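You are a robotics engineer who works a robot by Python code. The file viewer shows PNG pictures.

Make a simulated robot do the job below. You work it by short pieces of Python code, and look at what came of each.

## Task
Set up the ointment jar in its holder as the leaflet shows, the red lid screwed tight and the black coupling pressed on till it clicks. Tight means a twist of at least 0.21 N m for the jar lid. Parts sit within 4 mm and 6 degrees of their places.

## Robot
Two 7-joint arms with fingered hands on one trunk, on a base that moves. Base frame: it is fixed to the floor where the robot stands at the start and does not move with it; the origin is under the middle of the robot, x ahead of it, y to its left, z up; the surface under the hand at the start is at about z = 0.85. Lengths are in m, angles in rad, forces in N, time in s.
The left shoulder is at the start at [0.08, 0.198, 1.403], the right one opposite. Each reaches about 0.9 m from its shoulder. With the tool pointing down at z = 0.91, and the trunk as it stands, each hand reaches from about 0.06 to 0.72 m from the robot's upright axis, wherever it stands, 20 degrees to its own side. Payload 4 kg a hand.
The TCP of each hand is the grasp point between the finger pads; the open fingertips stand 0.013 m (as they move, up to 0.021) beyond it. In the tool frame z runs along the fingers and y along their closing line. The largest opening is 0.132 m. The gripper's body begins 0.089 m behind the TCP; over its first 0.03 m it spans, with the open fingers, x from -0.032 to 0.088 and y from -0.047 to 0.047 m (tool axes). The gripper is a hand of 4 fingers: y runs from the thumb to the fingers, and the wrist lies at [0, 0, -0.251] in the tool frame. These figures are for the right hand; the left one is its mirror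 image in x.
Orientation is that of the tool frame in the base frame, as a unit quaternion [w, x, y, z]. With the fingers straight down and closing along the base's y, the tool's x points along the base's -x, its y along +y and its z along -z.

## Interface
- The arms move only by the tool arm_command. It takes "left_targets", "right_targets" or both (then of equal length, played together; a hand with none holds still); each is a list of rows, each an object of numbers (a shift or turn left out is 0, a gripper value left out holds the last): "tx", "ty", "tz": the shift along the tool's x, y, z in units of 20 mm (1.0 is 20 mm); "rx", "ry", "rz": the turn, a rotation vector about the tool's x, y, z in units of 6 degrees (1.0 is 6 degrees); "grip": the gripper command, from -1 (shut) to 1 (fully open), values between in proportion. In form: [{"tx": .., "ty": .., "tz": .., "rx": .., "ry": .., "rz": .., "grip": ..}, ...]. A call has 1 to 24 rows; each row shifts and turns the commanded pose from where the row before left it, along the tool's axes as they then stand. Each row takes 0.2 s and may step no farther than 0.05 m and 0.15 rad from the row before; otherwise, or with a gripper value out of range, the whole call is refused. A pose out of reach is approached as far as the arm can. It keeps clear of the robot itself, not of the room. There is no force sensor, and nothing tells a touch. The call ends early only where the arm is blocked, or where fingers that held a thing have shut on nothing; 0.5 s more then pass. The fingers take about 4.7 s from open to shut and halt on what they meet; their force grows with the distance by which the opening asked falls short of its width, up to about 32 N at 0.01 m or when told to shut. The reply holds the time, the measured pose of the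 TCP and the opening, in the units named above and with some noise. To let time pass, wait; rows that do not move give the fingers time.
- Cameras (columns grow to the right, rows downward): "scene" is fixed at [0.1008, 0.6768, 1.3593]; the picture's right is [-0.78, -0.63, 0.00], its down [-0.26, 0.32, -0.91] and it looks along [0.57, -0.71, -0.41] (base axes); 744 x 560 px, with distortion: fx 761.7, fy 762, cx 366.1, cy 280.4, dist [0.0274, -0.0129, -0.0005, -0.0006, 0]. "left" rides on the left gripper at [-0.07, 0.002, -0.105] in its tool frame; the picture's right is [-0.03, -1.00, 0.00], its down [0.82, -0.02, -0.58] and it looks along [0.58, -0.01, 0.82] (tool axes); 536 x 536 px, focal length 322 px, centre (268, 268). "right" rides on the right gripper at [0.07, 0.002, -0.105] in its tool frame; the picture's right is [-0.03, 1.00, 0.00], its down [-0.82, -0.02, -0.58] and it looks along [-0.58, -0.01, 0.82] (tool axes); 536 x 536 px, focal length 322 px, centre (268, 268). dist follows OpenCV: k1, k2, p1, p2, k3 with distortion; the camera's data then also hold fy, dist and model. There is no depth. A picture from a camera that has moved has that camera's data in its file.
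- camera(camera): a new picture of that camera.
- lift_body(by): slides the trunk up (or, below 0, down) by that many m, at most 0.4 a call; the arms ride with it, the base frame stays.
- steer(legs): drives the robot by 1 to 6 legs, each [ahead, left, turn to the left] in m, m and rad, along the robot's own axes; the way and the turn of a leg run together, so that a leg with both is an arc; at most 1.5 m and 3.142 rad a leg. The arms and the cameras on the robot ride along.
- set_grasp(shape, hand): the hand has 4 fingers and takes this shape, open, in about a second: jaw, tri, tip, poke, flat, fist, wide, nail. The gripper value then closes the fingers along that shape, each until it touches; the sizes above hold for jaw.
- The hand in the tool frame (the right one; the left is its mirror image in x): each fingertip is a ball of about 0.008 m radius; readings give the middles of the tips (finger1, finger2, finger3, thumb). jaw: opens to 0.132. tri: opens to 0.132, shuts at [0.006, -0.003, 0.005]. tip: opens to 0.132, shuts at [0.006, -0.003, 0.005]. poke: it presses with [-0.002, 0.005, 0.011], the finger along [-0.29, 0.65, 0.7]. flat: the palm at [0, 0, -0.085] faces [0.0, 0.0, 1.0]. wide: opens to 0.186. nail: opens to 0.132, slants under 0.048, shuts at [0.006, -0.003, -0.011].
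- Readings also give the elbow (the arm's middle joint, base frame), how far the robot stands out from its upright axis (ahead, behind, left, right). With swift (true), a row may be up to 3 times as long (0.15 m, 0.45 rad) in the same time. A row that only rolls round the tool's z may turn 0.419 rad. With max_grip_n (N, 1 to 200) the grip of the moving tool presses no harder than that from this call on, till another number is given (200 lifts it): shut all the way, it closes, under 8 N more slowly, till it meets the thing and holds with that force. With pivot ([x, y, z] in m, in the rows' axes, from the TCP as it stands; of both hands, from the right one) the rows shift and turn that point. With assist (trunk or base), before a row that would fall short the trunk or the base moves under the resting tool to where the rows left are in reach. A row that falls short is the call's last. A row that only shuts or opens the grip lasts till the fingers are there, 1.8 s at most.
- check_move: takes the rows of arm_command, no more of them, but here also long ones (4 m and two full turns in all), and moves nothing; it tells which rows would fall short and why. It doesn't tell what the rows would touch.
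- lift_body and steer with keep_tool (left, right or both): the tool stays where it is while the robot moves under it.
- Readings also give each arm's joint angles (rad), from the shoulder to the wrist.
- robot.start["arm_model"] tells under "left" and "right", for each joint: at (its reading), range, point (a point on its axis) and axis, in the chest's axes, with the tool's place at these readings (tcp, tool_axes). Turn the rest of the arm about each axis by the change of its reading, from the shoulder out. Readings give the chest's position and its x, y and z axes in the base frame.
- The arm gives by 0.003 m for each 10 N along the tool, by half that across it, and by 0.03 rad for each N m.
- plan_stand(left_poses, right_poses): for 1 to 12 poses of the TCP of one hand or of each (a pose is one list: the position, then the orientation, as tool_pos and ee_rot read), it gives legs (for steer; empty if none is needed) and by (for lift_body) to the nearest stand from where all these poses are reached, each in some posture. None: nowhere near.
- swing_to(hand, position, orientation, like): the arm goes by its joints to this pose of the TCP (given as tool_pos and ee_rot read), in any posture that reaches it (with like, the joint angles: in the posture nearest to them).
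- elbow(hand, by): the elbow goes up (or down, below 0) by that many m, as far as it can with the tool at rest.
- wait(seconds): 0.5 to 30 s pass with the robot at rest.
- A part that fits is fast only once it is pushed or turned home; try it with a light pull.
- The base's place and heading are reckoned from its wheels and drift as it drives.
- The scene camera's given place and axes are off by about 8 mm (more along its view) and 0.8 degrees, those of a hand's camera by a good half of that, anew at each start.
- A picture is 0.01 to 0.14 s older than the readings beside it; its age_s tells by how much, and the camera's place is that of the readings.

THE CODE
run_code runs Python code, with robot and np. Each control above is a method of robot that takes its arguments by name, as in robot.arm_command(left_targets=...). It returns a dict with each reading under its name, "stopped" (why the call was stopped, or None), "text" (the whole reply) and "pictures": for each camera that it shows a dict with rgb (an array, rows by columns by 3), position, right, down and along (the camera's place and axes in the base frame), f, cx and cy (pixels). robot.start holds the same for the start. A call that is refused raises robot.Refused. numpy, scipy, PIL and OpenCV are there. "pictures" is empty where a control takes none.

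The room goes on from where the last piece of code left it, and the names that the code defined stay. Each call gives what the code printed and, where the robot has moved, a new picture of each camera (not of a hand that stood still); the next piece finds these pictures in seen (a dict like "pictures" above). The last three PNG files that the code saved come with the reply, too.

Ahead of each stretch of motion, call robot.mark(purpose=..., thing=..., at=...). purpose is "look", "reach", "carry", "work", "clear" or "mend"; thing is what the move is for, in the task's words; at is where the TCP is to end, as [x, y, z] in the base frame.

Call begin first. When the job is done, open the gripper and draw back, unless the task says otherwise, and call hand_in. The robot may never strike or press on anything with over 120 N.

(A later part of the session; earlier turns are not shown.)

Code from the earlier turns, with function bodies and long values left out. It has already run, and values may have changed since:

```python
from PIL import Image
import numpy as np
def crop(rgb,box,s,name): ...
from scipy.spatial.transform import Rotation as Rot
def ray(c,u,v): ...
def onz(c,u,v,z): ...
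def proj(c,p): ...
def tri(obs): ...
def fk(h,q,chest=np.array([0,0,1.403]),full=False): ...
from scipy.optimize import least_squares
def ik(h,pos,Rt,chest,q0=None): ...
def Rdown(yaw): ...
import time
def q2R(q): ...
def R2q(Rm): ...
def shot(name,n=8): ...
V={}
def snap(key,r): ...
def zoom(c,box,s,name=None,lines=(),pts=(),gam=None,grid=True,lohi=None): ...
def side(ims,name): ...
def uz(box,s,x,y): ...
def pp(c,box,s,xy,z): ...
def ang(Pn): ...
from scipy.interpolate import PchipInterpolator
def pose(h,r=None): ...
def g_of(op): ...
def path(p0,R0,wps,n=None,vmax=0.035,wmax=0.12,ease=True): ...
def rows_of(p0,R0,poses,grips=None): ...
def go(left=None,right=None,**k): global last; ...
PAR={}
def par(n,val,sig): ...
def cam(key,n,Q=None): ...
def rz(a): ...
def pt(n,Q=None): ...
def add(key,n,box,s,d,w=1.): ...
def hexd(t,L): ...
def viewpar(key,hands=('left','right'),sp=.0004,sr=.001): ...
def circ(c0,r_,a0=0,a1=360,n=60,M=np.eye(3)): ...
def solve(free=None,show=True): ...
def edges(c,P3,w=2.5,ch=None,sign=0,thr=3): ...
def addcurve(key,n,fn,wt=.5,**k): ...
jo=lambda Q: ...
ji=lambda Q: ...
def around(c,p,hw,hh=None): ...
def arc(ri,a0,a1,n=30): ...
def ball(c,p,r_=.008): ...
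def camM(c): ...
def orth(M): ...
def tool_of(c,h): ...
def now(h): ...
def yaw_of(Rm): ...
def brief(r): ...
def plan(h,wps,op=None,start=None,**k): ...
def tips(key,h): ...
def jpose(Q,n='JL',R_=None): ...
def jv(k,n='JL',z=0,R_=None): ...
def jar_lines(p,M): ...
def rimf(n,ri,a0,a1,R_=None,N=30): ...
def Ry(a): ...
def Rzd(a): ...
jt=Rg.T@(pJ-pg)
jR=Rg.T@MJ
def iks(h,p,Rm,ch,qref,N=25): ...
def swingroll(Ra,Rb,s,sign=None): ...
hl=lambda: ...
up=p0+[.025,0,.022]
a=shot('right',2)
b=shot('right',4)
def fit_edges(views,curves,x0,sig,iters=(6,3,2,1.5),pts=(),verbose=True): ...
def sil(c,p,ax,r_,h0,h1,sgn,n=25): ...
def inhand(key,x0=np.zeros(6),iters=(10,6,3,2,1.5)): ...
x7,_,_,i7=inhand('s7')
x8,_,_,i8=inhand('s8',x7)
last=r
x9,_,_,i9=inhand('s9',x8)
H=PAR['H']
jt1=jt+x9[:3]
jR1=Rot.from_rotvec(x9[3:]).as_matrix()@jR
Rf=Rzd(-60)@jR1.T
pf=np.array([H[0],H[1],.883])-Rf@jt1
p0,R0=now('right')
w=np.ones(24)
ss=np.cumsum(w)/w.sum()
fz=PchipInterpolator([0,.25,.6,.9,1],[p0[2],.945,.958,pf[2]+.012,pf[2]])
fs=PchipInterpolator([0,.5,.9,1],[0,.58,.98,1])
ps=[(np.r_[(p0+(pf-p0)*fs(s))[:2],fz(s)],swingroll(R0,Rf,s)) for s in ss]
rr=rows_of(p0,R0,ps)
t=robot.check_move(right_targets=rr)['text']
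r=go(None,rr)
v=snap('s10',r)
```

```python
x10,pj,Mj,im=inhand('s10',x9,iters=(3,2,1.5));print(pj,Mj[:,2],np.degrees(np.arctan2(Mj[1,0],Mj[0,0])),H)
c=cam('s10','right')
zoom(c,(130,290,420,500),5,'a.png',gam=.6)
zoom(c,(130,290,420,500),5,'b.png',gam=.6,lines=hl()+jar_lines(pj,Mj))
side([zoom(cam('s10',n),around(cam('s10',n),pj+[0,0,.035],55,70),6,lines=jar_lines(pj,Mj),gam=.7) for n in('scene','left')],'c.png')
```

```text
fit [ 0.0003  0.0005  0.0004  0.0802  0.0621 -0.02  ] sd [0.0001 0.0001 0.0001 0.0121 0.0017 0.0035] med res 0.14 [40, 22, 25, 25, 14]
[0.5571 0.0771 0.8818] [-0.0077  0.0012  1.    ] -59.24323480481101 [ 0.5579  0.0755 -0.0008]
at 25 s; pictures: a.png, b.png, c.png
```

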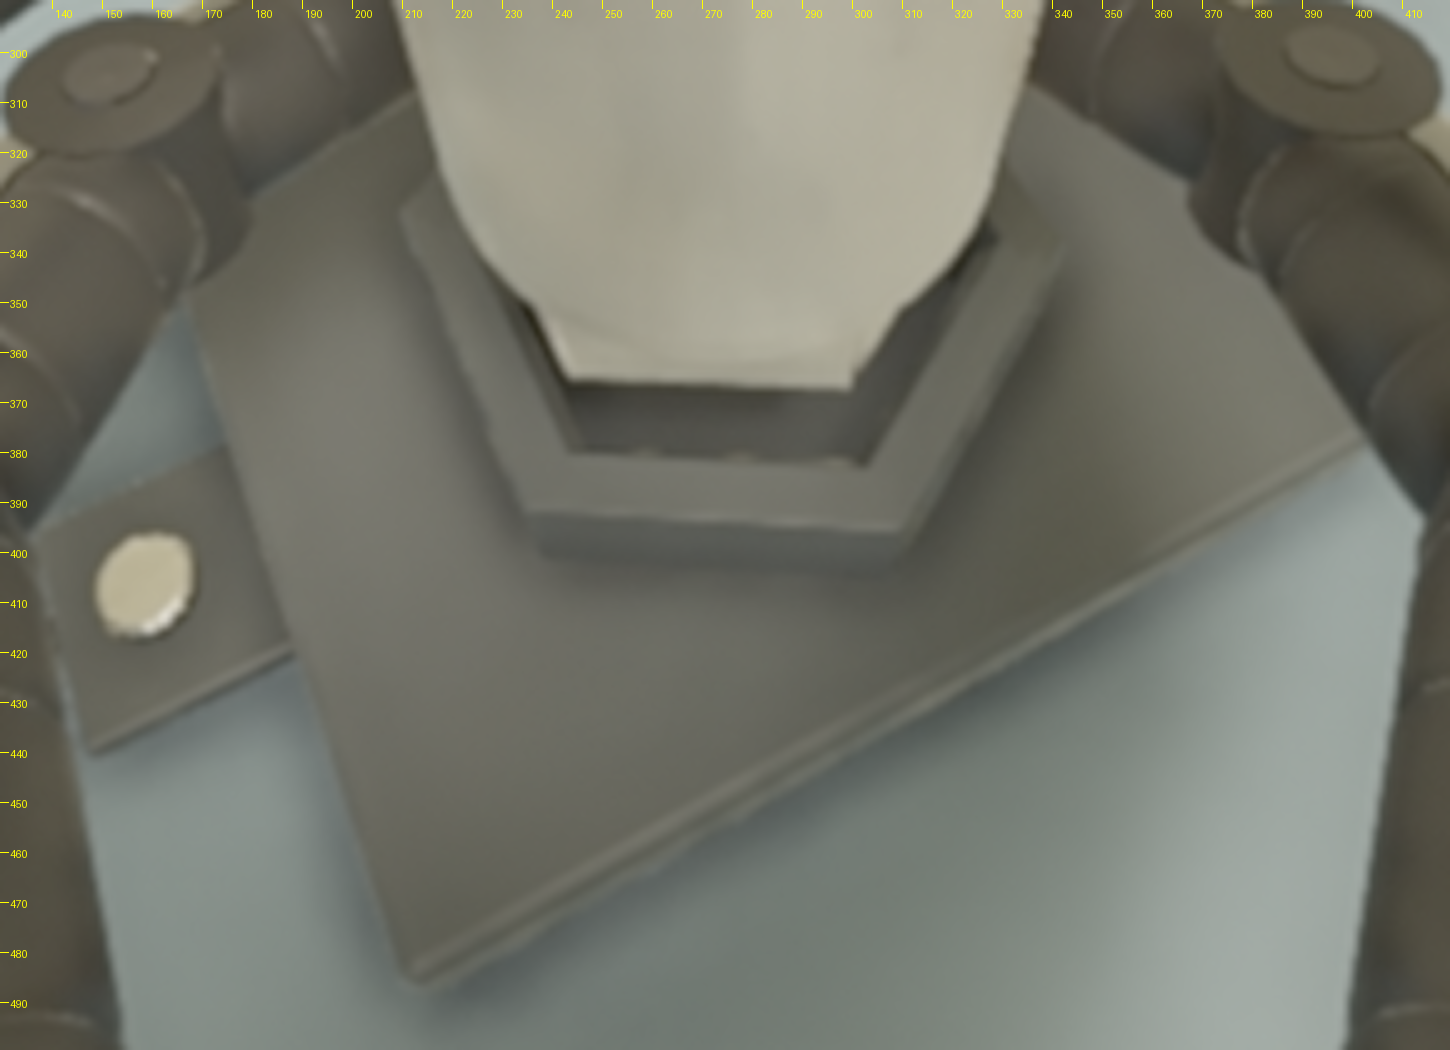

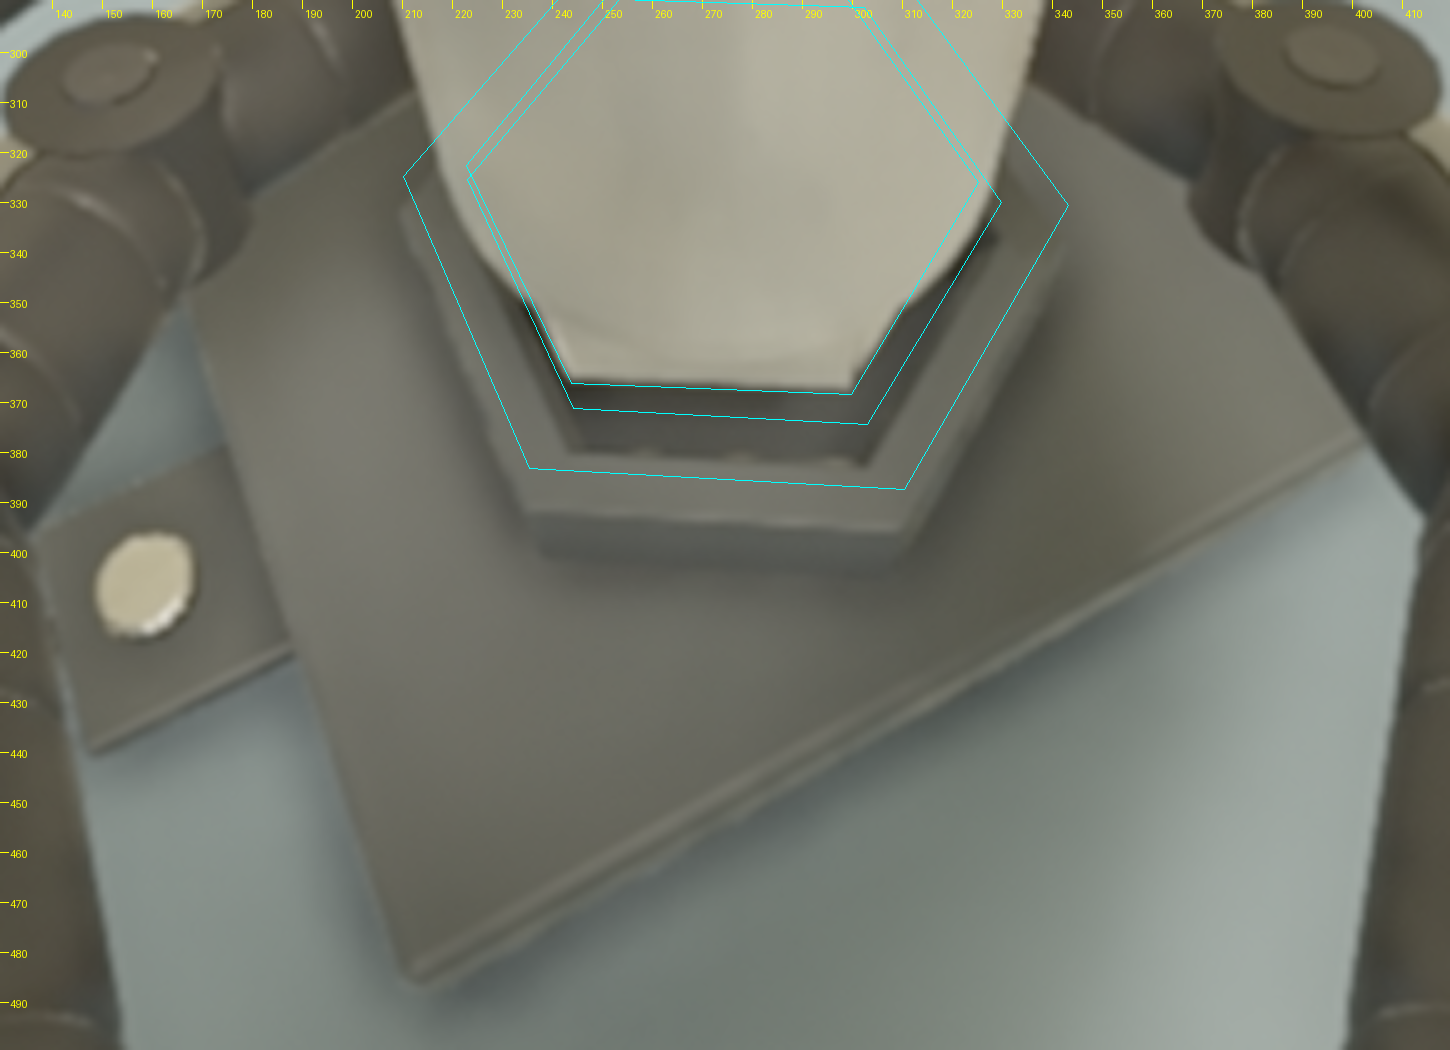

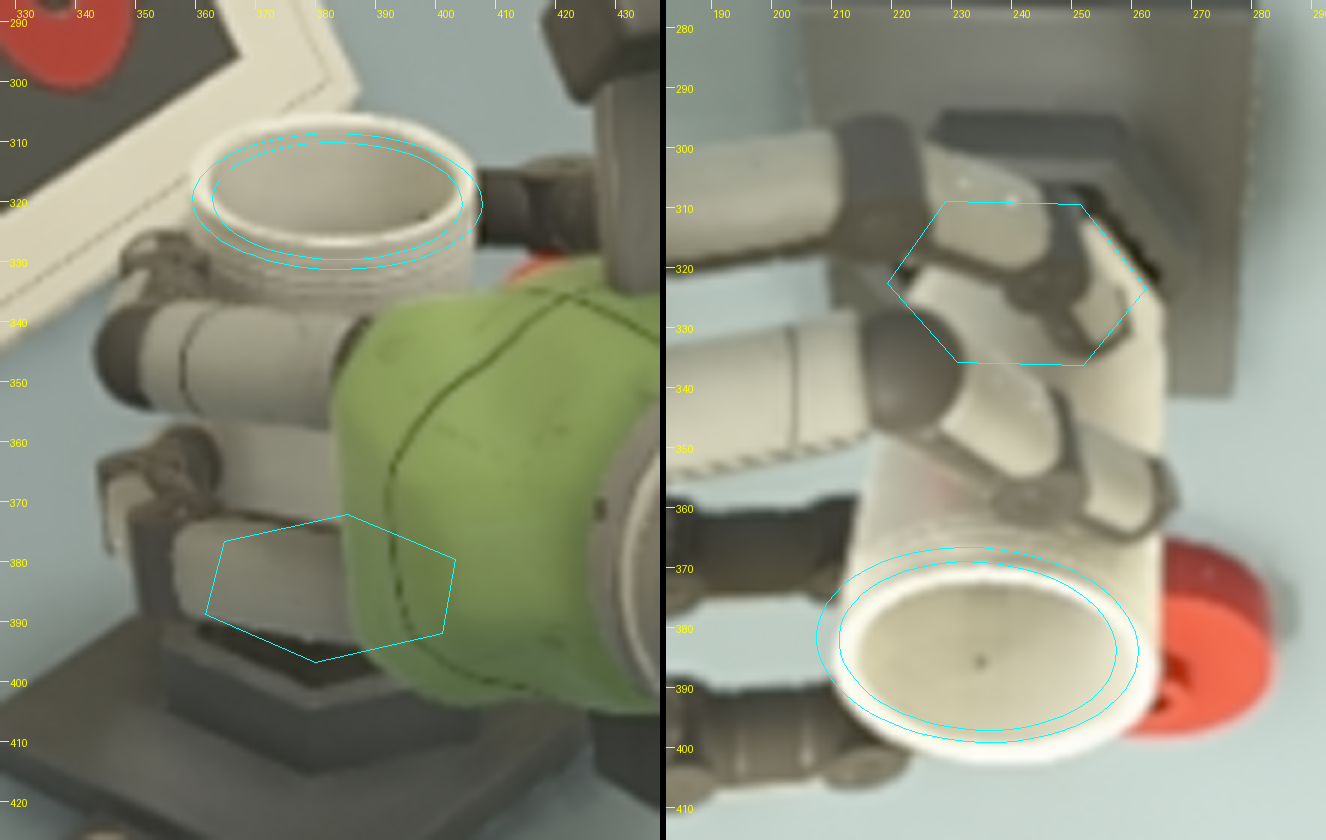

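```python
viewpar('s10',('right',),sp=.002,sr=.005);viewpar('s10',('left',))
add('s10','right',(130,290),5,{('o',1):(398,212),('o',2):(525,510),('o',3):(901,531),('o',4):(1068,243),('i',2):(570,451),('i',3):(866,467),('i',4):(999,238),('pt',-1,1):(407,980),('s',1):(144,583)})
solve(show=['H','Hd','zt','L','c_right','c_left','c_scene','v_s10_right'])
d=PAR['Jd'];views=[cam('s10',n) for n in('right','left','scene')]
def ps(x): return pj+x[:3],Rot.from_rotvec(x[3:6]).as_matrix()@Mj
def rim(a0,a1,r_): return lambda x,c:circ(ps(x)[0]+ps(x)[1][:,2]*d[3],r_,a0,a1,35,ps(x)[1])
def sd(s,h0=.017,h1=.07): return lambda x,c:sil(c,ps(x)[0],ps(x)[1][:,2],d[1],h0,h1,s)
def he(k): return lambda x,c:np.linspace(*[ps(x)[0]+ps(x)[1]@(rz(j*np.pi/3)@[d[0],0,.0012]) for j in(k,k+1)],20)[3:-3]
x,E=fit_edges(views,[(0,rim(-50,125,d[1]),{}),(0,rim(160,275,.0238),{'wt':.5}),(0,sd(1),{}),(0,sd(-1),{}),(0,he(3),{}),(1,rim(-110,50,d[1]),{'wt':.7}),(2,rim(-60,100,d[1]),{'wt':.7})],[.0025,-.0015,.002,0,0,0],[.004]*3+[.05]*3,(4,3,2,1.5))
p2,M2=ps(x);H=PAR['H'];print(p2,M2[:,2],np.degrees(np.arctan2(M2[1,0],M2[0,0])),H,'hex top',pt(('o',0))[2])
side([zoom(views[0],(170,130,380,430),2.8,lines=jar_lines(p2,M2)+hl(),gam=.7)]+[zoom(c,around(c,pj+[0,0,.035],45,70),6,lines=jar_lines(p2,M2)+hl()[:1],gam=.7) for c in views[1:]],'c.png')
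```

```text
rms 0.5821776641042061
c_scene [ 0.0023  0.0031  0.019  -0.0048 -0.0002  0.0031] +- [0.0031 0.0029 0.0029 0.0031 0.0036 0.0024]
c_right [-0.0017 -0.0013  0.0039 -0.0034  0.0008 -0.0047] +- [0.0006 0.0009 0.0012 0.0019 0.0022 0.0022]
c_left [ 0.0043  0.      0.001  -0.0011 -0.0011 -0.0023] +- [0.0012 0.0014 0.0015 0.0029 0.0027 0.0027]
H [ 0.5578  0.0756 -0.0009] +- [0.0005 0.0005 0.0027]
zt [0.8508] +- [0.0014]
Hd [0.0442 0.0543 0.0073 0.0347 0.0279 0.0233 0.067  0.0047] +- [0.0002 0.0002 0.0003 0.0001 0.0001 0.0003 0.0002 0.0004]
L [ 0.5868 -0.0676  0.0255] +- [0.0009 0.0009 0.0006]
v_s10_right [ 0.0011 -0.0008  0.0009  0.0005  0.0007  0.0011] +- [0.0013 0.0011 0.0011 0.0041 0.0044 0.003 ]
fit [ 0.0024 -0.0015  0.0007  0.001   0.0007  0.0005] sd [0.0001 0.0001 0.0001 0.0021 0.0017 0.0115] med res 0.31 [35, 31, 25, 25, 14, 35, 16]
[0.5594 0.0756 0.8825] [-0.007   0.0002  1.    ] -59.2139864297986 [ 0.5578  0.0756 -0.0009] hex top 0.8741094885931585
at 25 s; pictures: c.png
```

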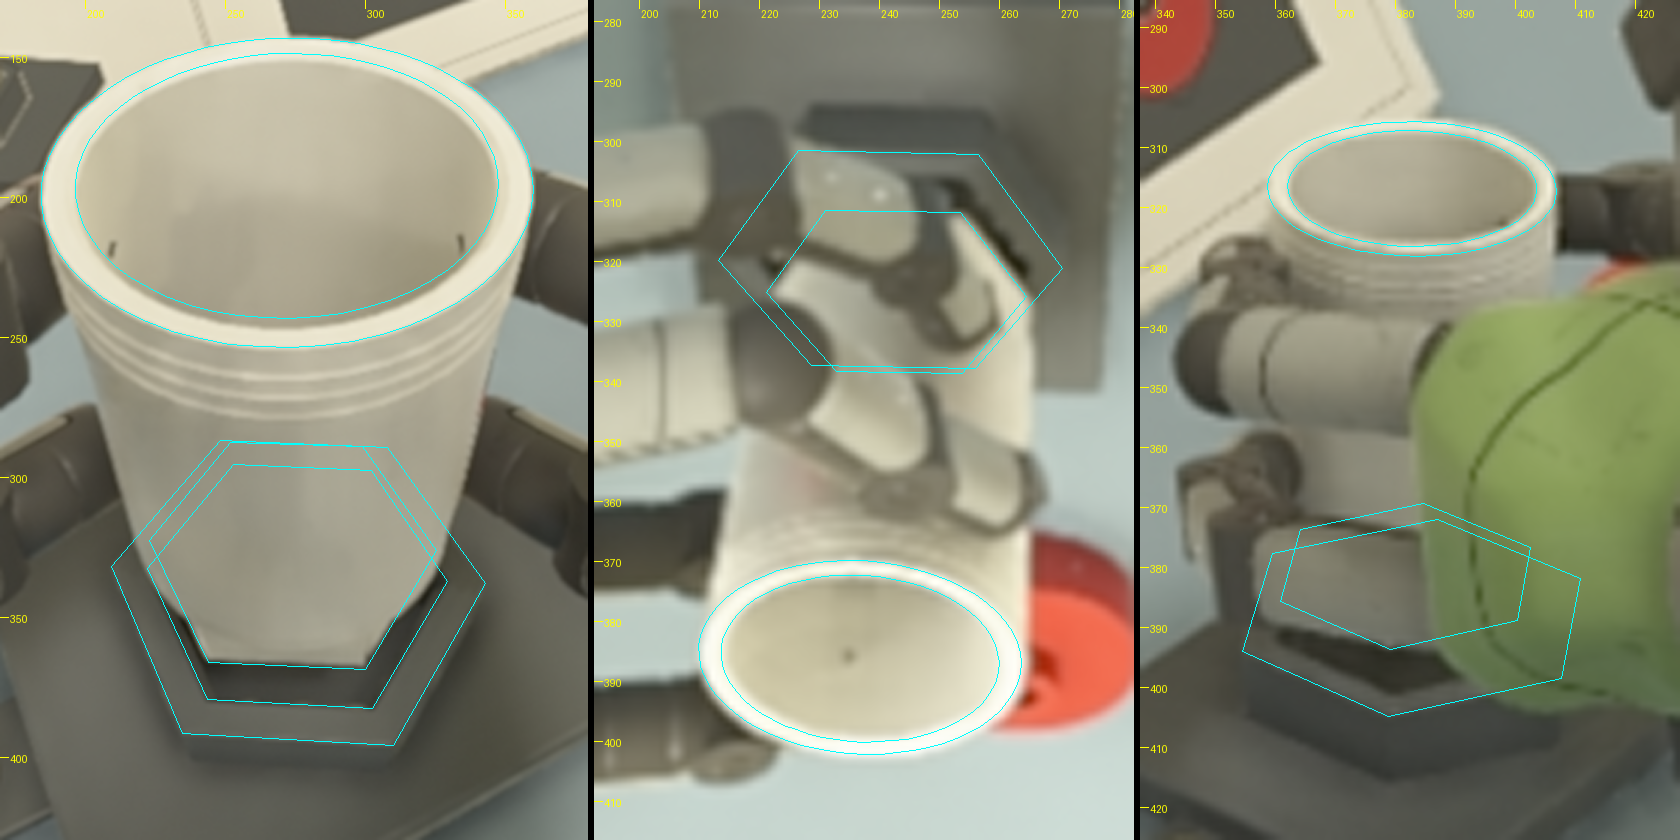

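```python
p0,R0=now('right');R1=Ry(.3)@Rzd(-.7)@R0;dx=np.array([-.0014,0,0])
ps_=[(p0+dx+[0,0,-z],R1) for z in(.003,.007,.012,.017,.022,.0248)]
robot.mark(purpose='carry',thing='ointment jar',at=ps_[-1][0].tolist())
r=go(None,rows_of(p0,R0,ps_));print(r['right_fingertips']);v=snap('s11',r)
pS=np.array([H[0],H[1],PAR['zt'][0]+PAR['Hd'][2]])
views=[cam('s11',n) for n in('right','left','scene')]
side([zoom(views[0],(170,130,380,430),2.8,gam=.7)]+[zoom(c,around(c,pS+[0,0,.045],45,70),6,lines=jar_lines(pS,Rzd(-60))[1:]+hl()[:1],gam=.7) for c in views[1:]],'c.png')
```

```text
t 26.7 stopped None chest [0.1024, 0.0424, 1.4063]
left [0.5799 0.2847 1.051 ] (read [0.5786, 0.2873, 1.0521] ) z [ 0.0013 -0.0008 -1.    ] yaw 90.09 op 0.1319 q [0.113, -0.323, 1.391, 0.97, 1.927, 2.773, -1.328]
right [0.5571 0.0781 0.9093] (read [0.5573, 0.0771, 0.912] ) z [ 0.8592 -0.4389 -0.263 ] yaw 152.93 op 0.0458 q [-1.136, -0.127, 0.805, 0.48, 1.26, 1.812, -0.157]
[[0.0185, 0.0302, 0.0051], [-0.0181, 0.0298, 0.0053], [-0.0185, -0.0302, 0.0039], [0.0177, -0.0296, 0.003]]
at 27 s; pictures: scene, right, c.png
```

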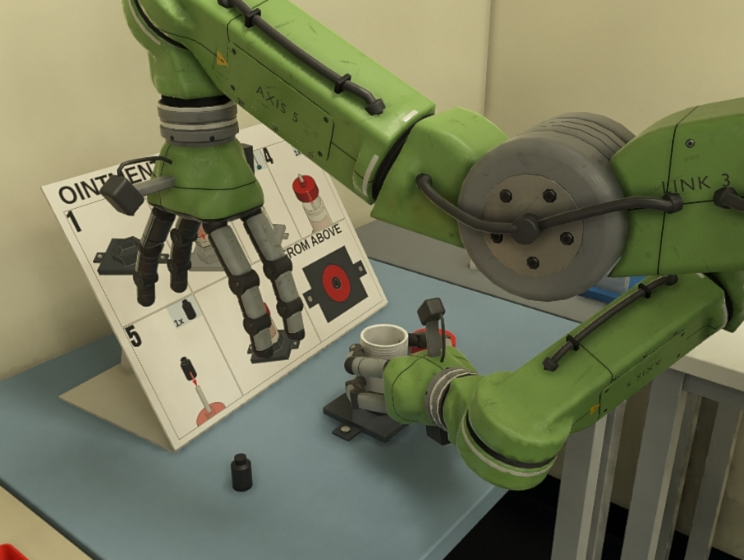

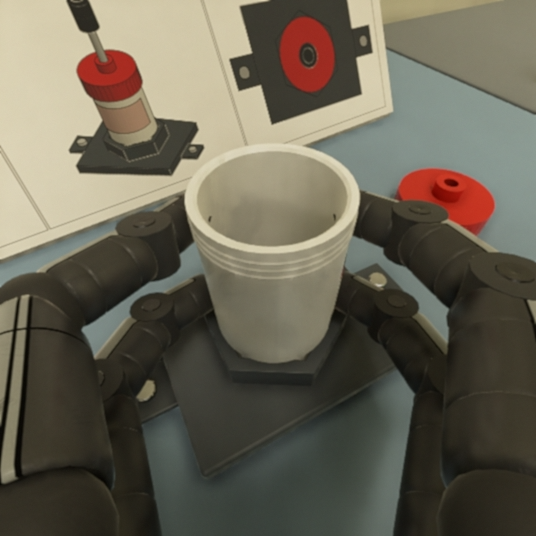

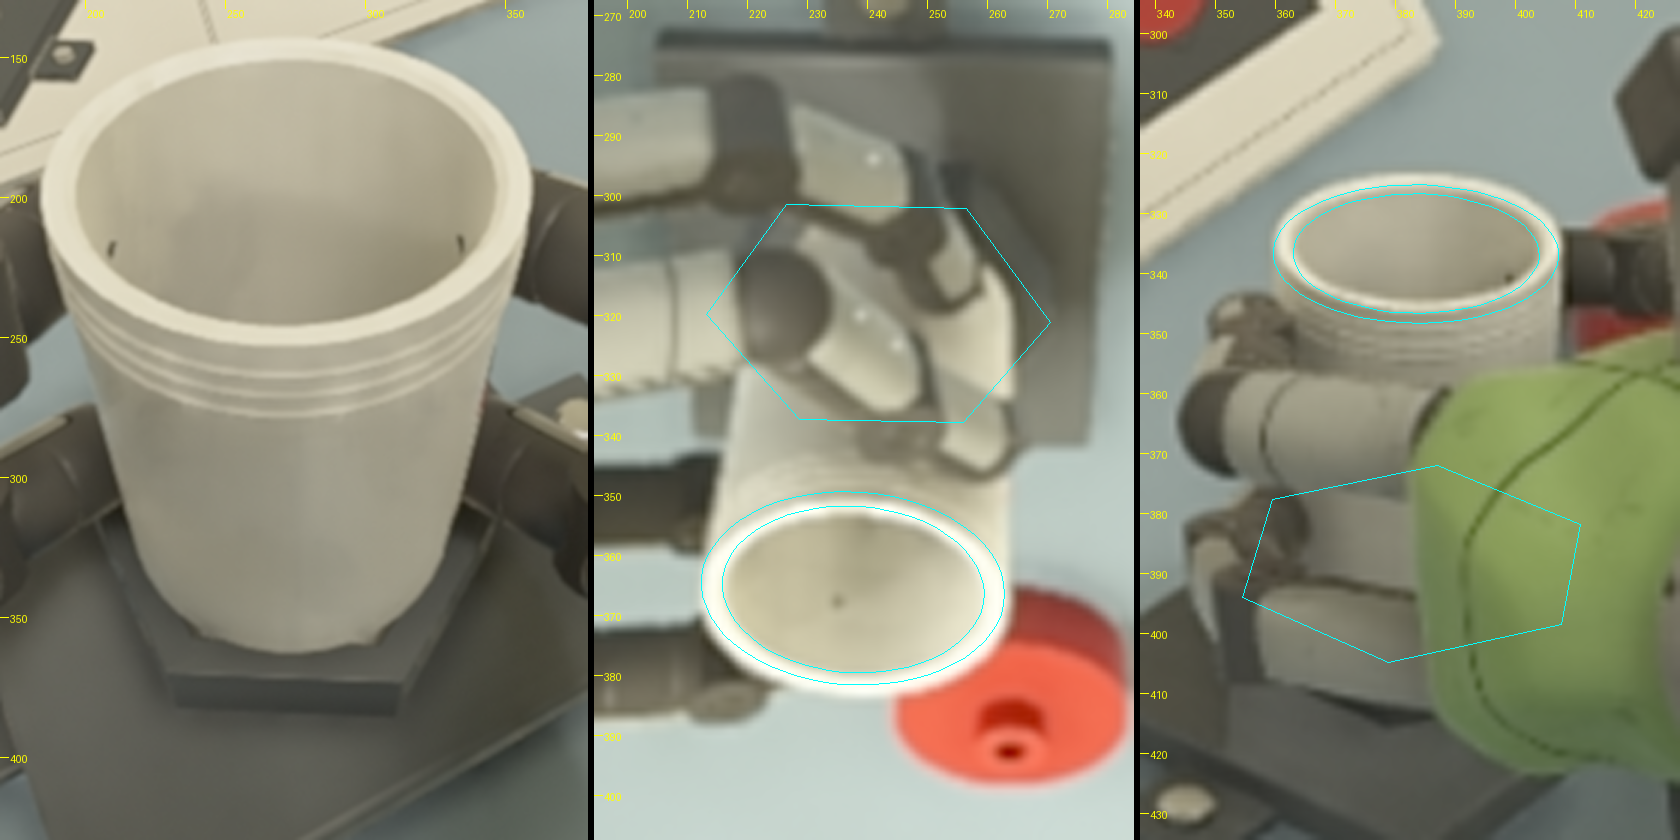

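```python
p0,R0=now('right')
robot.mark(purpose='work',thing='ointment jar',at=(p0-[0,0,.002]).tolist())
r=go(None,rows_of(p0,R0,[(p0-[0,0,.002],R0)]));v=snap('s12',r)
views=[cam('s12',n) for n in('right','left','scene')]
side([zoom(views[0],(170,130,380,430),2.8,gam=.7)]+[zoom(c,around(c,pS+[0,0,.045],45,70),6,lines=jar_lines(pS,Rzd(-60))[1:]+hl()[:1],gam=.7) for c in views[1:]],'c.png')
# stirrer from the two earlier right-hand pictures
c1=cam('s1','right');side([zoom(c1,(205,380,275,495),8),zoom(V['start']['right'],(230,412,300,527),8)],'a.png')
```

```text
t 27.1 stopped None chest [0.1018, 0.0414, 1.4071]
left [0.5796 0.2843 1.0512] (read [0.5783, 0.2869, 1.0523] ) z [ 0.0016 -0.0006 -1.    ] yaw 90.08 op 0.1319 q [0.113, -0.321, 1.389, 0.97, 1.929, 2.773, -1.326]
right [0.557  0.0781 0.9089] (read [0.5572, 0.0772, 0.9117] ) z [ 0.8601 -0.4377 -0.2621] yaw 152.99 op 0.0458 q [-1.134, -0.124, 0.799, 0.48, 1.26, 1.808, -0.154]
at 27 s; pictures: scene, c.png, a.png
```

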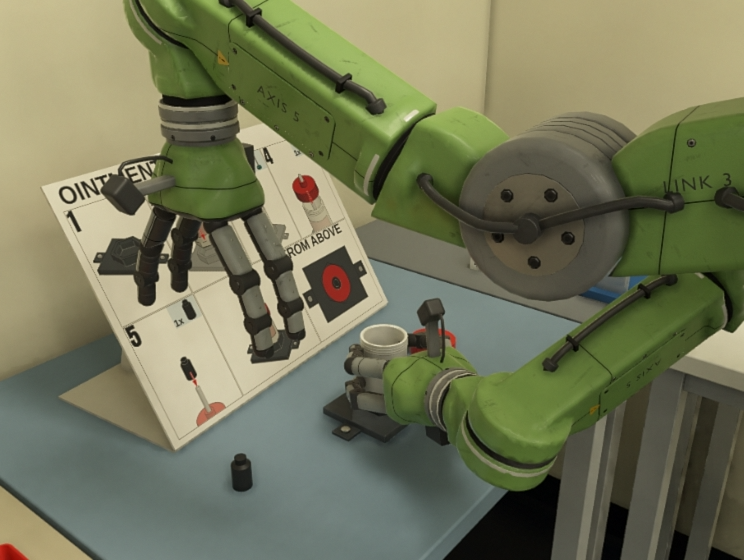

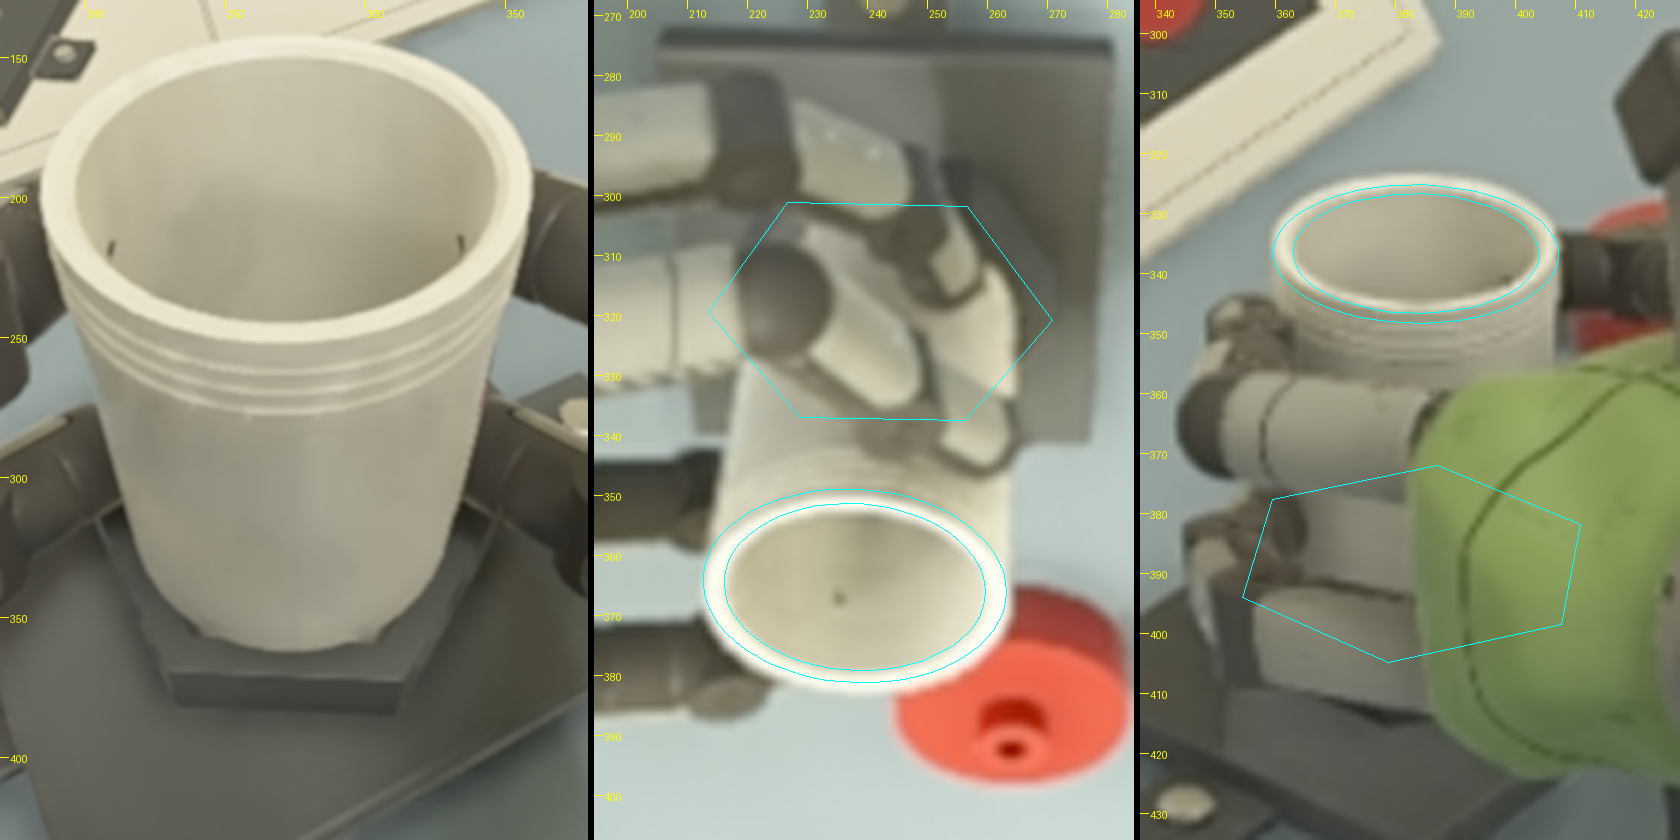

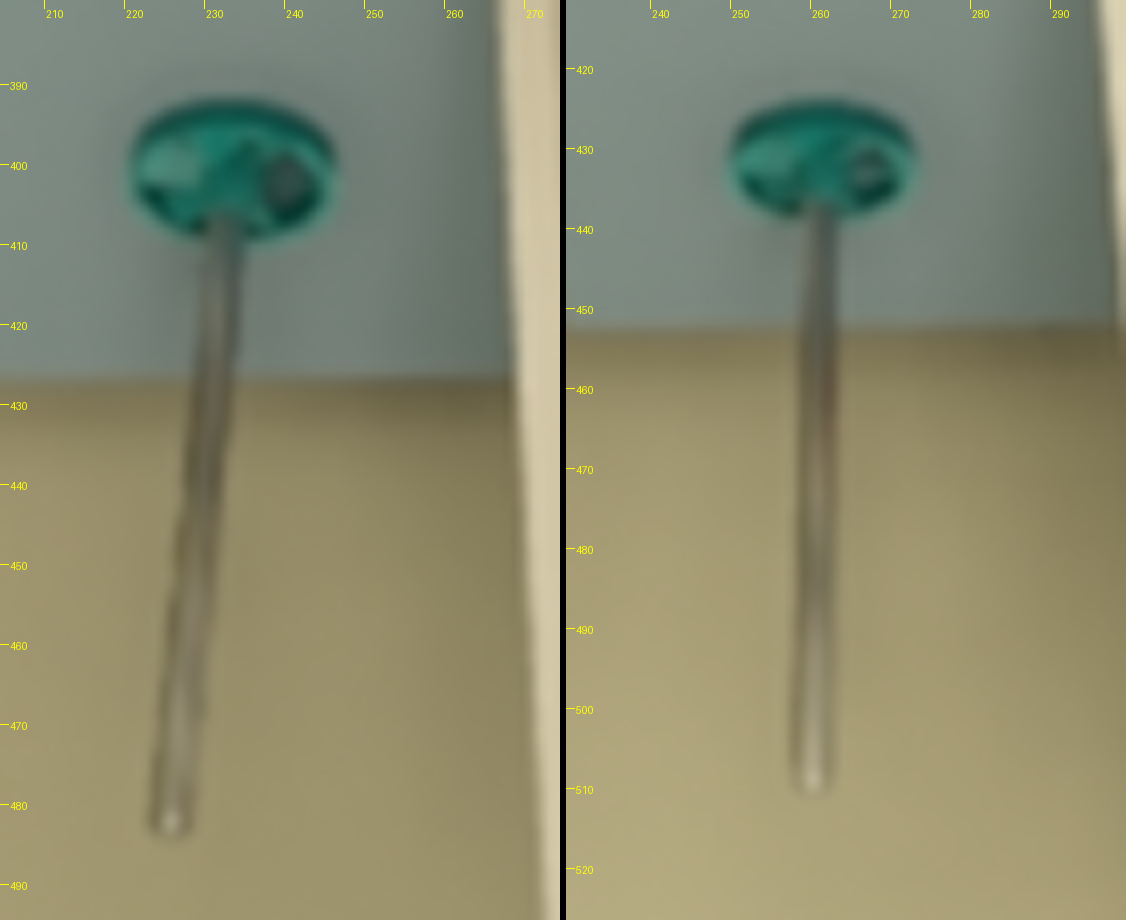

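```python
zt=PAR['zt'][0]
c0=cam('start','right');c1=cam('s1','right');c6=cam('s6','right')
d1=onz(c1,*uz((205,380),8,234,170),zt+.0025);d0=onz(c0,*uz((230,412),8,824-566,160),zt+.0025);print('disc',d1,d0)
o,dd=ray(c1,*uz((205,380),8,171,826));print('top',o+dd*(d1[0]-o[0])/dd[0])
cs=cam('s1','scene');cr=cam('s2','right');cl=cam('s10','left')
print('leaflet top right',[onz(cam('start','scene'),301,112,z) for z in(1.05,1.07,1.09)])
side([zoom(cr,(170,395,390,536),4),zoom(cl,(175,440,335,510),5)],'a.png')
side([zoom(cs,(450,160,690,320),4),zoom(V['start']['scene'],(540,180,690,320),4)],'b.png')
zoom(c6,(100,400,160,460),8,'c.png',lines=[circ(d1,.0215)])
```

```text
disc [ 0.8684 -0.1933  0.8533] [ 0.8688 -0.1935  0.8533]
top [ 0.8684 -0.1929  0.9738]
leaflet top right [array([ 1.0647, -0.3374,  1.05  ]), array([ 1.0007, -0.2704,  1.07  ]), array([ 0.9367, -0.2034,  1.09  ])]
at 27 s; pictures: a.png, b.png, c.png
```

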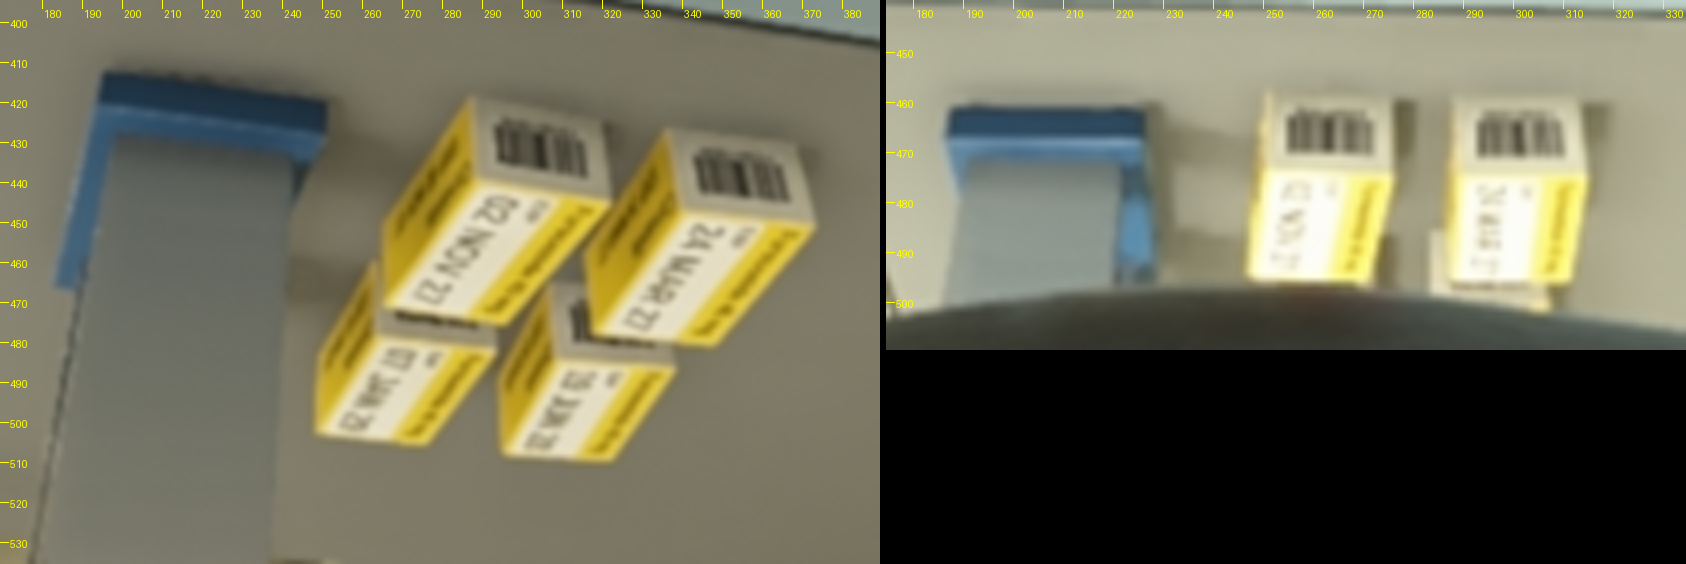

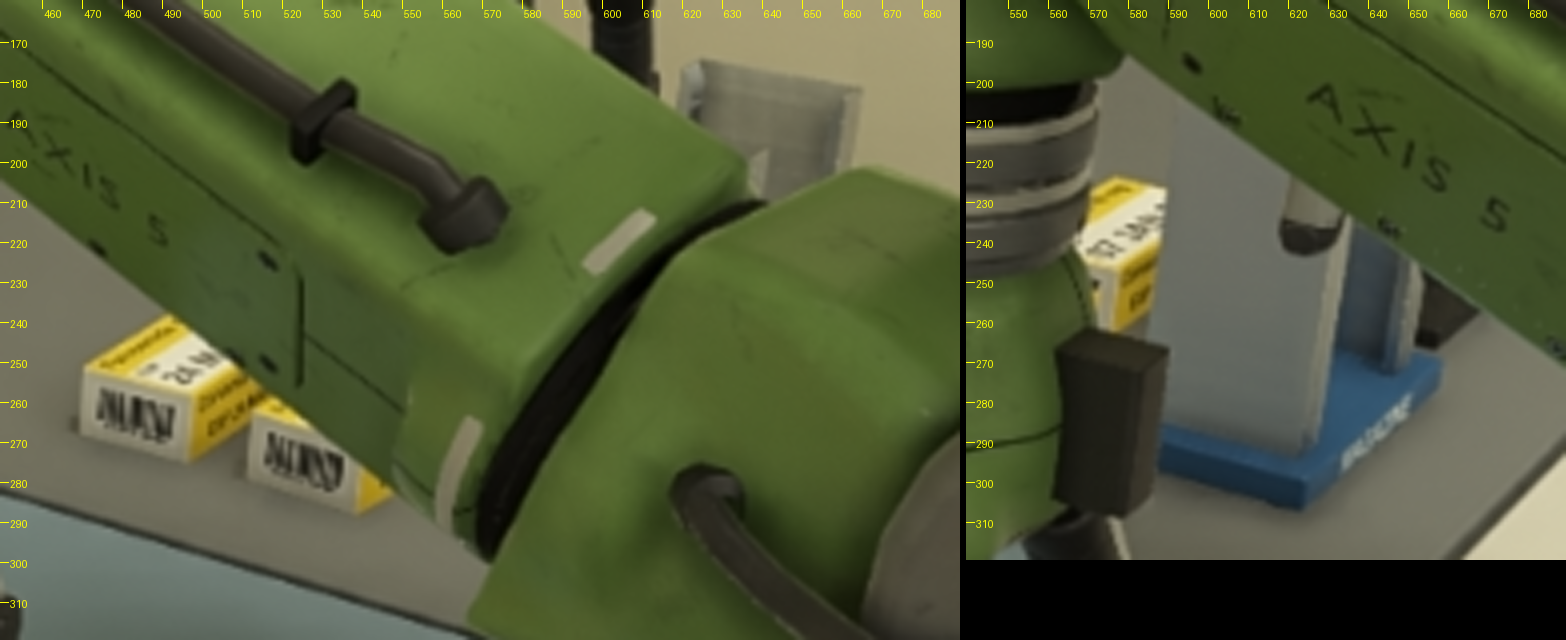

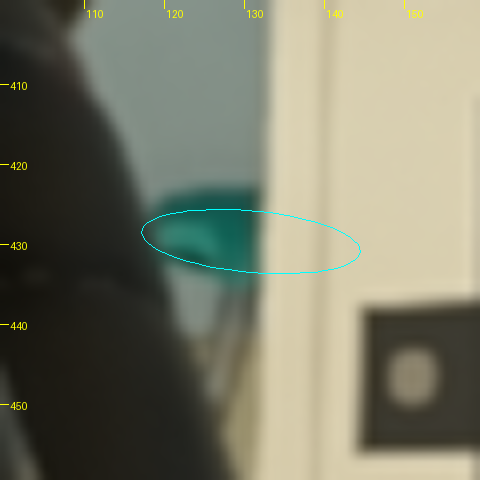

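```python
print('box top',tri([(cs,*uz((450,160),4,84,368)),(cr,*uz((170,395),4,816,224))]),'box foot',tri([(cs,*uz((450,160),4,188,462)),(cr,*uz((170,395),4,668,128))]))
print('stand foot',tri([(cs,*uz((540,180),4,1303-966,508)),(cr,*uz((170,395),4,104,70))]),onz(cr,*uz((170,395),4,328,102),zt))
o,dd=ray(cs,*uz((450,160),4,690,62));print('stand top',[o+dd*(y-o[1])/dd[1] for y in(-.34,-.42)])
o,dd=ray(cs,301,112);print('leaflet top',o+dd*(-.12-o[1])/dd[1])
def Rh(az,el):  # hand pointing to azimuth az, el degrees below level, camera on top (right hand)
    return Rzd(az)@Ry(el)@np.array([[0,0,1.],[0,-1,0],[1,0,0]]).T
print(Rh(-27,15)[:,2],Rh(-27,15)[:,0],now('right')[1][:,0])
ST=np.array([.8684,-.1933,zt])
for az,el,z,cz in [(15,3,.947,1.407),(15,3,.947,1.37),(20,3,.947,1.35),(15,3,.947,1.33),(20,35,.975,1.407)]:
    c_=np.array([.102,.0416,cz]);q,e=ik('right',np.r_[ST[:2],z],Rh(az,el),c_,[.2,.2,.5,.4,0,.7,0]);pts=fk('right',q,c_,True)[2]
    print(az,el,cz,q,round(e,4),'wrist',pts[5],'elbow',pts[3])
```

```text
box top (array([ 0.7045, -0.3513,  0.8659]), [np.float64(0.00013901821842120872), np.float64(0.00013901821842131348)]) box foot (array([ 0.6435, -0.334 ,  0.8469]), [np.float64(0.0006919129936807891), np.float64(0.0006919129936807572)])
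stand foot (array([ 0.4382, -0.3391,  0.8525]), [np.float64(9.654798832547963e-05), np.float64(9.654798832565813e-05)]) [ 0.5173 -0.3424  0.8508]
stand top [array([ 0.4683, -0.34  ,  1.0431]), array([ 0.497 , -0.42  ,  1.0187])]
leaflet top [ 0.857  -0.12    1.1149]
[ 0.8606 -0.4385 -0.2588] [ 0.2306 -0.1175  0.9659] [ 0.2324 -0.1212  0.965 ]
15 3 1.407 [ 0.2259  0.6195  0.2087  0.0449 -0.967   0.9107  1.8659] 0.0 wrist [ 0.626  -0.2583  0.9602] elbow [ 0.4205 -0.2109  1.1836]
15 3 1.37 [ 0.226   0.3875  0.1112  0.7725  2.1523 -0.6245 -0.3491] 0.0 wrist [ 0.626  -0.2582  0.9602] elbow [ 0.3522 -0.1952  1.0846]
20 3 1.35 [ 0.2663  0.3723  0.1923  0.7533  2.0222 -0.7423 -0.1639] 0.0 wrist [ 0.6326 -0.2791  0.9602] elbow [ 0.3562 -0.2037  1.0713]
15 3 1.33 [ 0.2259  0.2739  0.2436  0.906   1.8805 -0.5727 -0.0669] 0.0 wrist [ 0.626  -0.2582  0.9602] elbow [ 0.337  -0.1917  1.0405]
20 35 1.407 [ 0.2147  0.2816  0.9577  0.0952  1.0252 -0.7334  0.6841] 0.0 wrist [ 0.675  -0.2637  1.1191] elbow [ 0.3933 -0.2022  1.2254]
at 27 s; pictures: none, as the robot has not moved
```

```python
p0,R0=now('right');Rs=Rh(15,3);gs=np.r_[ST[:2],.947]-Rs[:,2]*.005;pre=gs-Rs[:,2]*.055
W1=(np.array([.535,.082,1.0]),Rh(-15,6))
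ps1=path(p0,R0,[(p0+[-.012,.006,.04],Rh(-24,12)),W1],n=5)
ps2=path(*W1,[([.61,-.12,1.0],Rh(5,3)),([.73,-.222,.972],Rs),(pre,Rs)],vmax=.03)
print(len(ps2));t=robot.check_move(right_targets=rows_of(p0,R0,ps1+ps2+[(gs,Rs)]))['text'];print(t)
```

```text
17
right hand would fall short: row 15 (row 15: the arm would meet the robot's body; short by 0.031 m and 0.035 rad; another posture of the arm reaches the last pose; with assist the robot looks for a place from which the rows are in reach)
right fingertips at the last pose, as now bent (base frame): [[0.875, -0.224, 0.964], [0.874, -0.225, 0.928], [0.858, -0.167, 0.927], [0.86, -0.167, 0.963]]
at 27 s; pictures: scene
```

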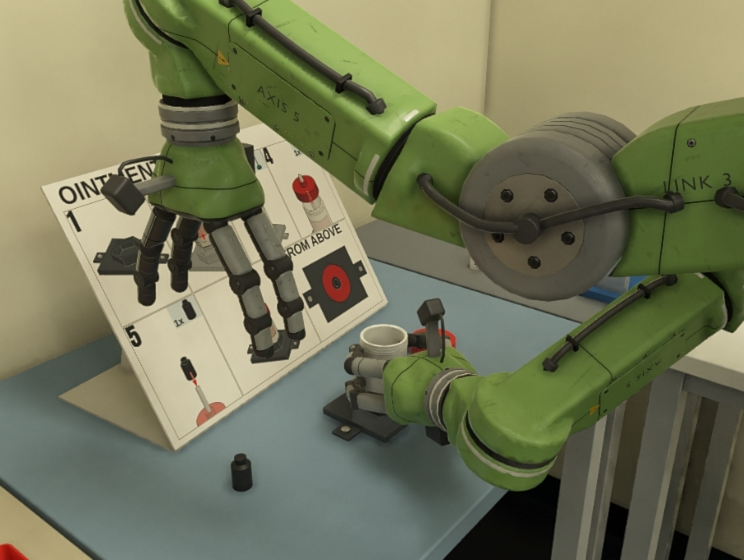

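```python
def trace(h,ps,q=None,every=2):
    q=np.array(last[h+'_joint angles'] if q is None else q);ch=np.array(last['chest position'])
    for i,(p_,R_) in enumerate(ps):
        q,e=ik(h,p_,R_,ch,q)
        if i%every==0 or i==len(ps)-1: print('  ',i+1,p_,q.round(2),round(e,4))
    return q
cands={
 'a':[([.60,-.08,.99],Rh(-12,3)),([.68,-.19,.96],Rh(-8,3)),([.75,-.222,.95],Rh(3,3)),(pre,Rs)],
 'b':[([.60,-.08,.98],Rh(-12,0)),([.68,-.19,.955],Rh(-8,-3)),([.75,-.222,.95],Rh(3,-2)),(pre,Rs)]}
for k,w_ in cands.items():
    ps2=path(*W1,w_,n=18,vmax=.03,wmax=.045)
    print(k,robot.check_move(right_targets=rows_of(p0,R0,ps1+ps2+[(gs,Rs)]))['text'].split('\n')[0]);trace('right',ps1+ps2)
```

```text
a every row is in reach
   1 [0.5534 0.0805 0.9196] [-1.15 -0.14  0.83  0.49  1.24  1.82 -0.18] 0.0
   3 [0.541  0.0841 0.9666] [-1.2  -0.34  0.99  0.62  1.16  1.83 -0.27] 0.0
   5 [0.535 0.082 1.   ] [-1.22 -0.52  1.08  0.75  1.11  1.75 -0.29] 0.0
   7 [0.5484 0.0372 0.9991] [-1.12 -0.67  1.11  0.86  1.13  1.61 -0.22] 0.0
   9 [ 0.5743 -0.0281  0.9951] [-0.89 -0.82  1.1   0.97  1.12  1.32 -0.05] 0.0
   11 [ 0.6052 -0.0895  0.9887] [-0.58 -0.86  1.05  1.03  1.05  0.96  0.18] 0.0
   13 [ 0.6451 -0.153   0.9723] [-0.21 -0.75  0.9   1.07  0.8   0.55  0.57] 0.0
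   15 [ 0.6866 -0.1944  0.9587] [ 0.03 -0.52  0.66  1.11  0.26  0.32  1.16] 0.0
   17 [ 0.7261 -0.2165  0.9517] [ 0.19 -0.41  0.79  0.81 -0.6   0.42  1.92] 0.0
   19 [ 0.7614 -0.2219  0.95  ] [ 0.26 -0.25  0.8   0.59 -0.94  0.58  2.13] 0.0
   21 [ 0.7925 -0.2178  0.95  ] [ 0.29 -0.05  0.72  0.44 -1.12  0.72  2.19] 0.0
   23 [ 0.8105 -0.2088  0.9501] [ 0.29  0.08  0.63  0.37 -1.2   0.8   2.2 ] 0.0
b every row is in reach
   1 [0.5534 0.0805 0.9196] [-1.15 -0.14  0.83  0.49  1.24  1.82 -0.18] 0.0
   3 [0.541  0.0841 0.9666] [-1.2  -0.34  0.99  0.62  1.16  1.83 -0.27] 0.0
   5 [0.535 0.082 1.   ] [-1.22 -0.52  1.08  0.75  1.11  1.75 -0.29] 0.0
   7 [0.5485 0.0367 0.9959] [-1.12 -0.66  1.09  0.84  1.11  1.61 -0.2 ] 0.0
   9 [ 0.575  -0.0296  0.9877] [-0.89 -0.78  1.06  0.93  1.06  1.34  0.  ] 0.0
   11 [ 0.6067 -0.0922  0.9778] [-0.57 -0.79  0.99  0.97  0.91  1.    0.3 ] 0.0
   13 [ 0.6482 -0.1571  0.9627] [-0.18 -0.66  0.83  0.97  0.51  0.67  0.79] 0.0
   15 [ 0.6906 -0.197   0.9538] [ 0.05 -0.47  0.71  0.9  -0.01  0.57  1.3 ] 0.0
   17 [ 0.7308 -0.2182  0.9506] [ 0.2  -0.31  0.71  0.72 -0.55  0.61  1.77] 0.0
   19 [ 0.765  -0.2219  0.95  ] [ 0.26 -0.16  0.7   0.56 -0.86  0.69  1.99] 0.0
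   21 [ 0.7943 -0.2176  0.95  ] [ 0.29 -0.02  0.68  0.42 -1.08  0.76  2.13] 0.0
   23 [ 0.8105 -0.2088  0.9501] [ 0.29  0.08  0.65  0.34 -1.19  0.8   2.18] 0.0
at 27 s; pictures: scene
```

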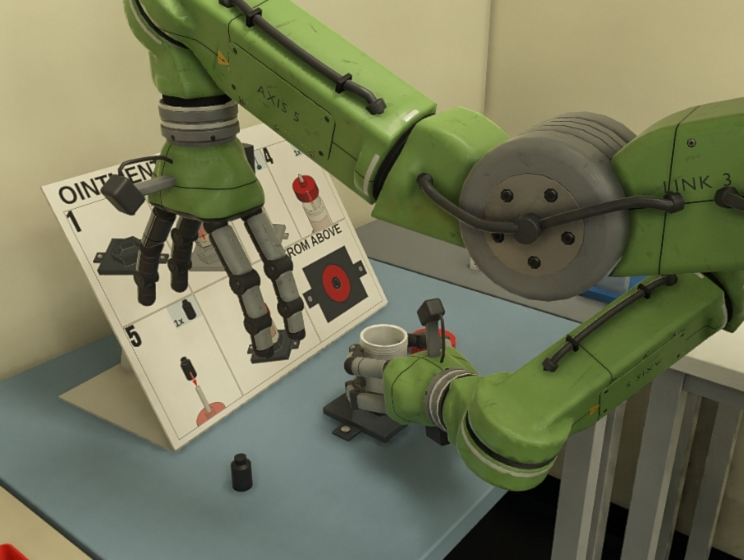

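```python
wb=[([.60,-.08,.985],Rh(-12,0)),([.68,-.19,.965],Rh(-8,-3)),([.75,-.222,.957],Rh(3,-2)),(pre,Rs)]
ps2=path(*W1,wb,n=17,vmax=.03,wmax=.045)
g=[g_of(.08)]*6+list(np.linspace(g_of(.08),g_of(.04),12))+[g_of(.04)]*4
rr=rows_of(p0-[0,0,.003],R0,[(p0,R0)],[g_of(.08)])+[{'grip':g_of(.08)}]+rows_of(p0,R0,ps1+ps2,g)
t=robot.check_move(right_targets=rr)['text'];print(t);assert 'every row' in t
robot.mark(purpose='clear',thing='ointment jar',at=W1[0].tolist())
rr[0].pop('grip')
r=go(None,rr[:7])
assert r['stopped'] is None and r['right_opening']>.07
robot.mark(purpose='reach',thing='stirrer',at=pre.tolist())
r=go(None,rr[7:]);print(r['right_fingertips']);v=snap('s13',r);Image.fromarray(v['left']['rgb']).save('a.png')
```

```text
every row is in reach
right fingertips at the last pose, as now bent (base frame): [[0.822, -0.239, 0.97], [0.821, -0.239, 0.934], [0.804, -0.182, 0.934], [0.807, -0.182, 0.97]]
t 30.7 stopped None chest [0.1022, 0.0415, 1.4069]
left [0.5798 0.2844 1.051 ] (read [0.5785, 0.287, 1.0521] ) z [ 0.0012 -0.0007 -1.    ] yaw 90.09 op 0.1319 q [0.113, -0.321, 1.391, 0.969, 1.929, 2.773, -1.328]
right [0.5345 0.0822 0.9998] (read [0.5349, 0.0799, 1.0003] ) z [ 0.9596 -0.2597 -0.1081] yaw 164.93 op 0.0778 q [-1.215, -0.531, 1.091, 0.756, 1.11, 1.754, -0.307]
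t 35.0 stopped None chest [0.1041, 0.0409, 1.407]
left [0.5791 0.284  1.0518] (read [0.5796, 0.2846, 1.0514] ) z [-0.0007  0.0014 -1.    ] yaw 90.09 op 0.1319 q [0.113, -0.326, 1.393, 0.972, 1.927, 2.773, -1.328]
right [ 0.8099 -0.211   0.9498] (read [0.8092, -0.2117, 0.9521] ) z [ 0.9644  0.2587 -0.0551] yaw -164.98 op 0.0395 q [0.305, 0.063, 0.597, 0.473, -1.25, 0.773, 2.271]
[[0.0176, 0.0282, 0.005], [-0.0172, 0.0276, 0.0048], [-0.0178, -0.0284, 0.0047], [0.0185, -0.0276, 0.0054]]
at 35 s; pictures: scene, right, a.png
```

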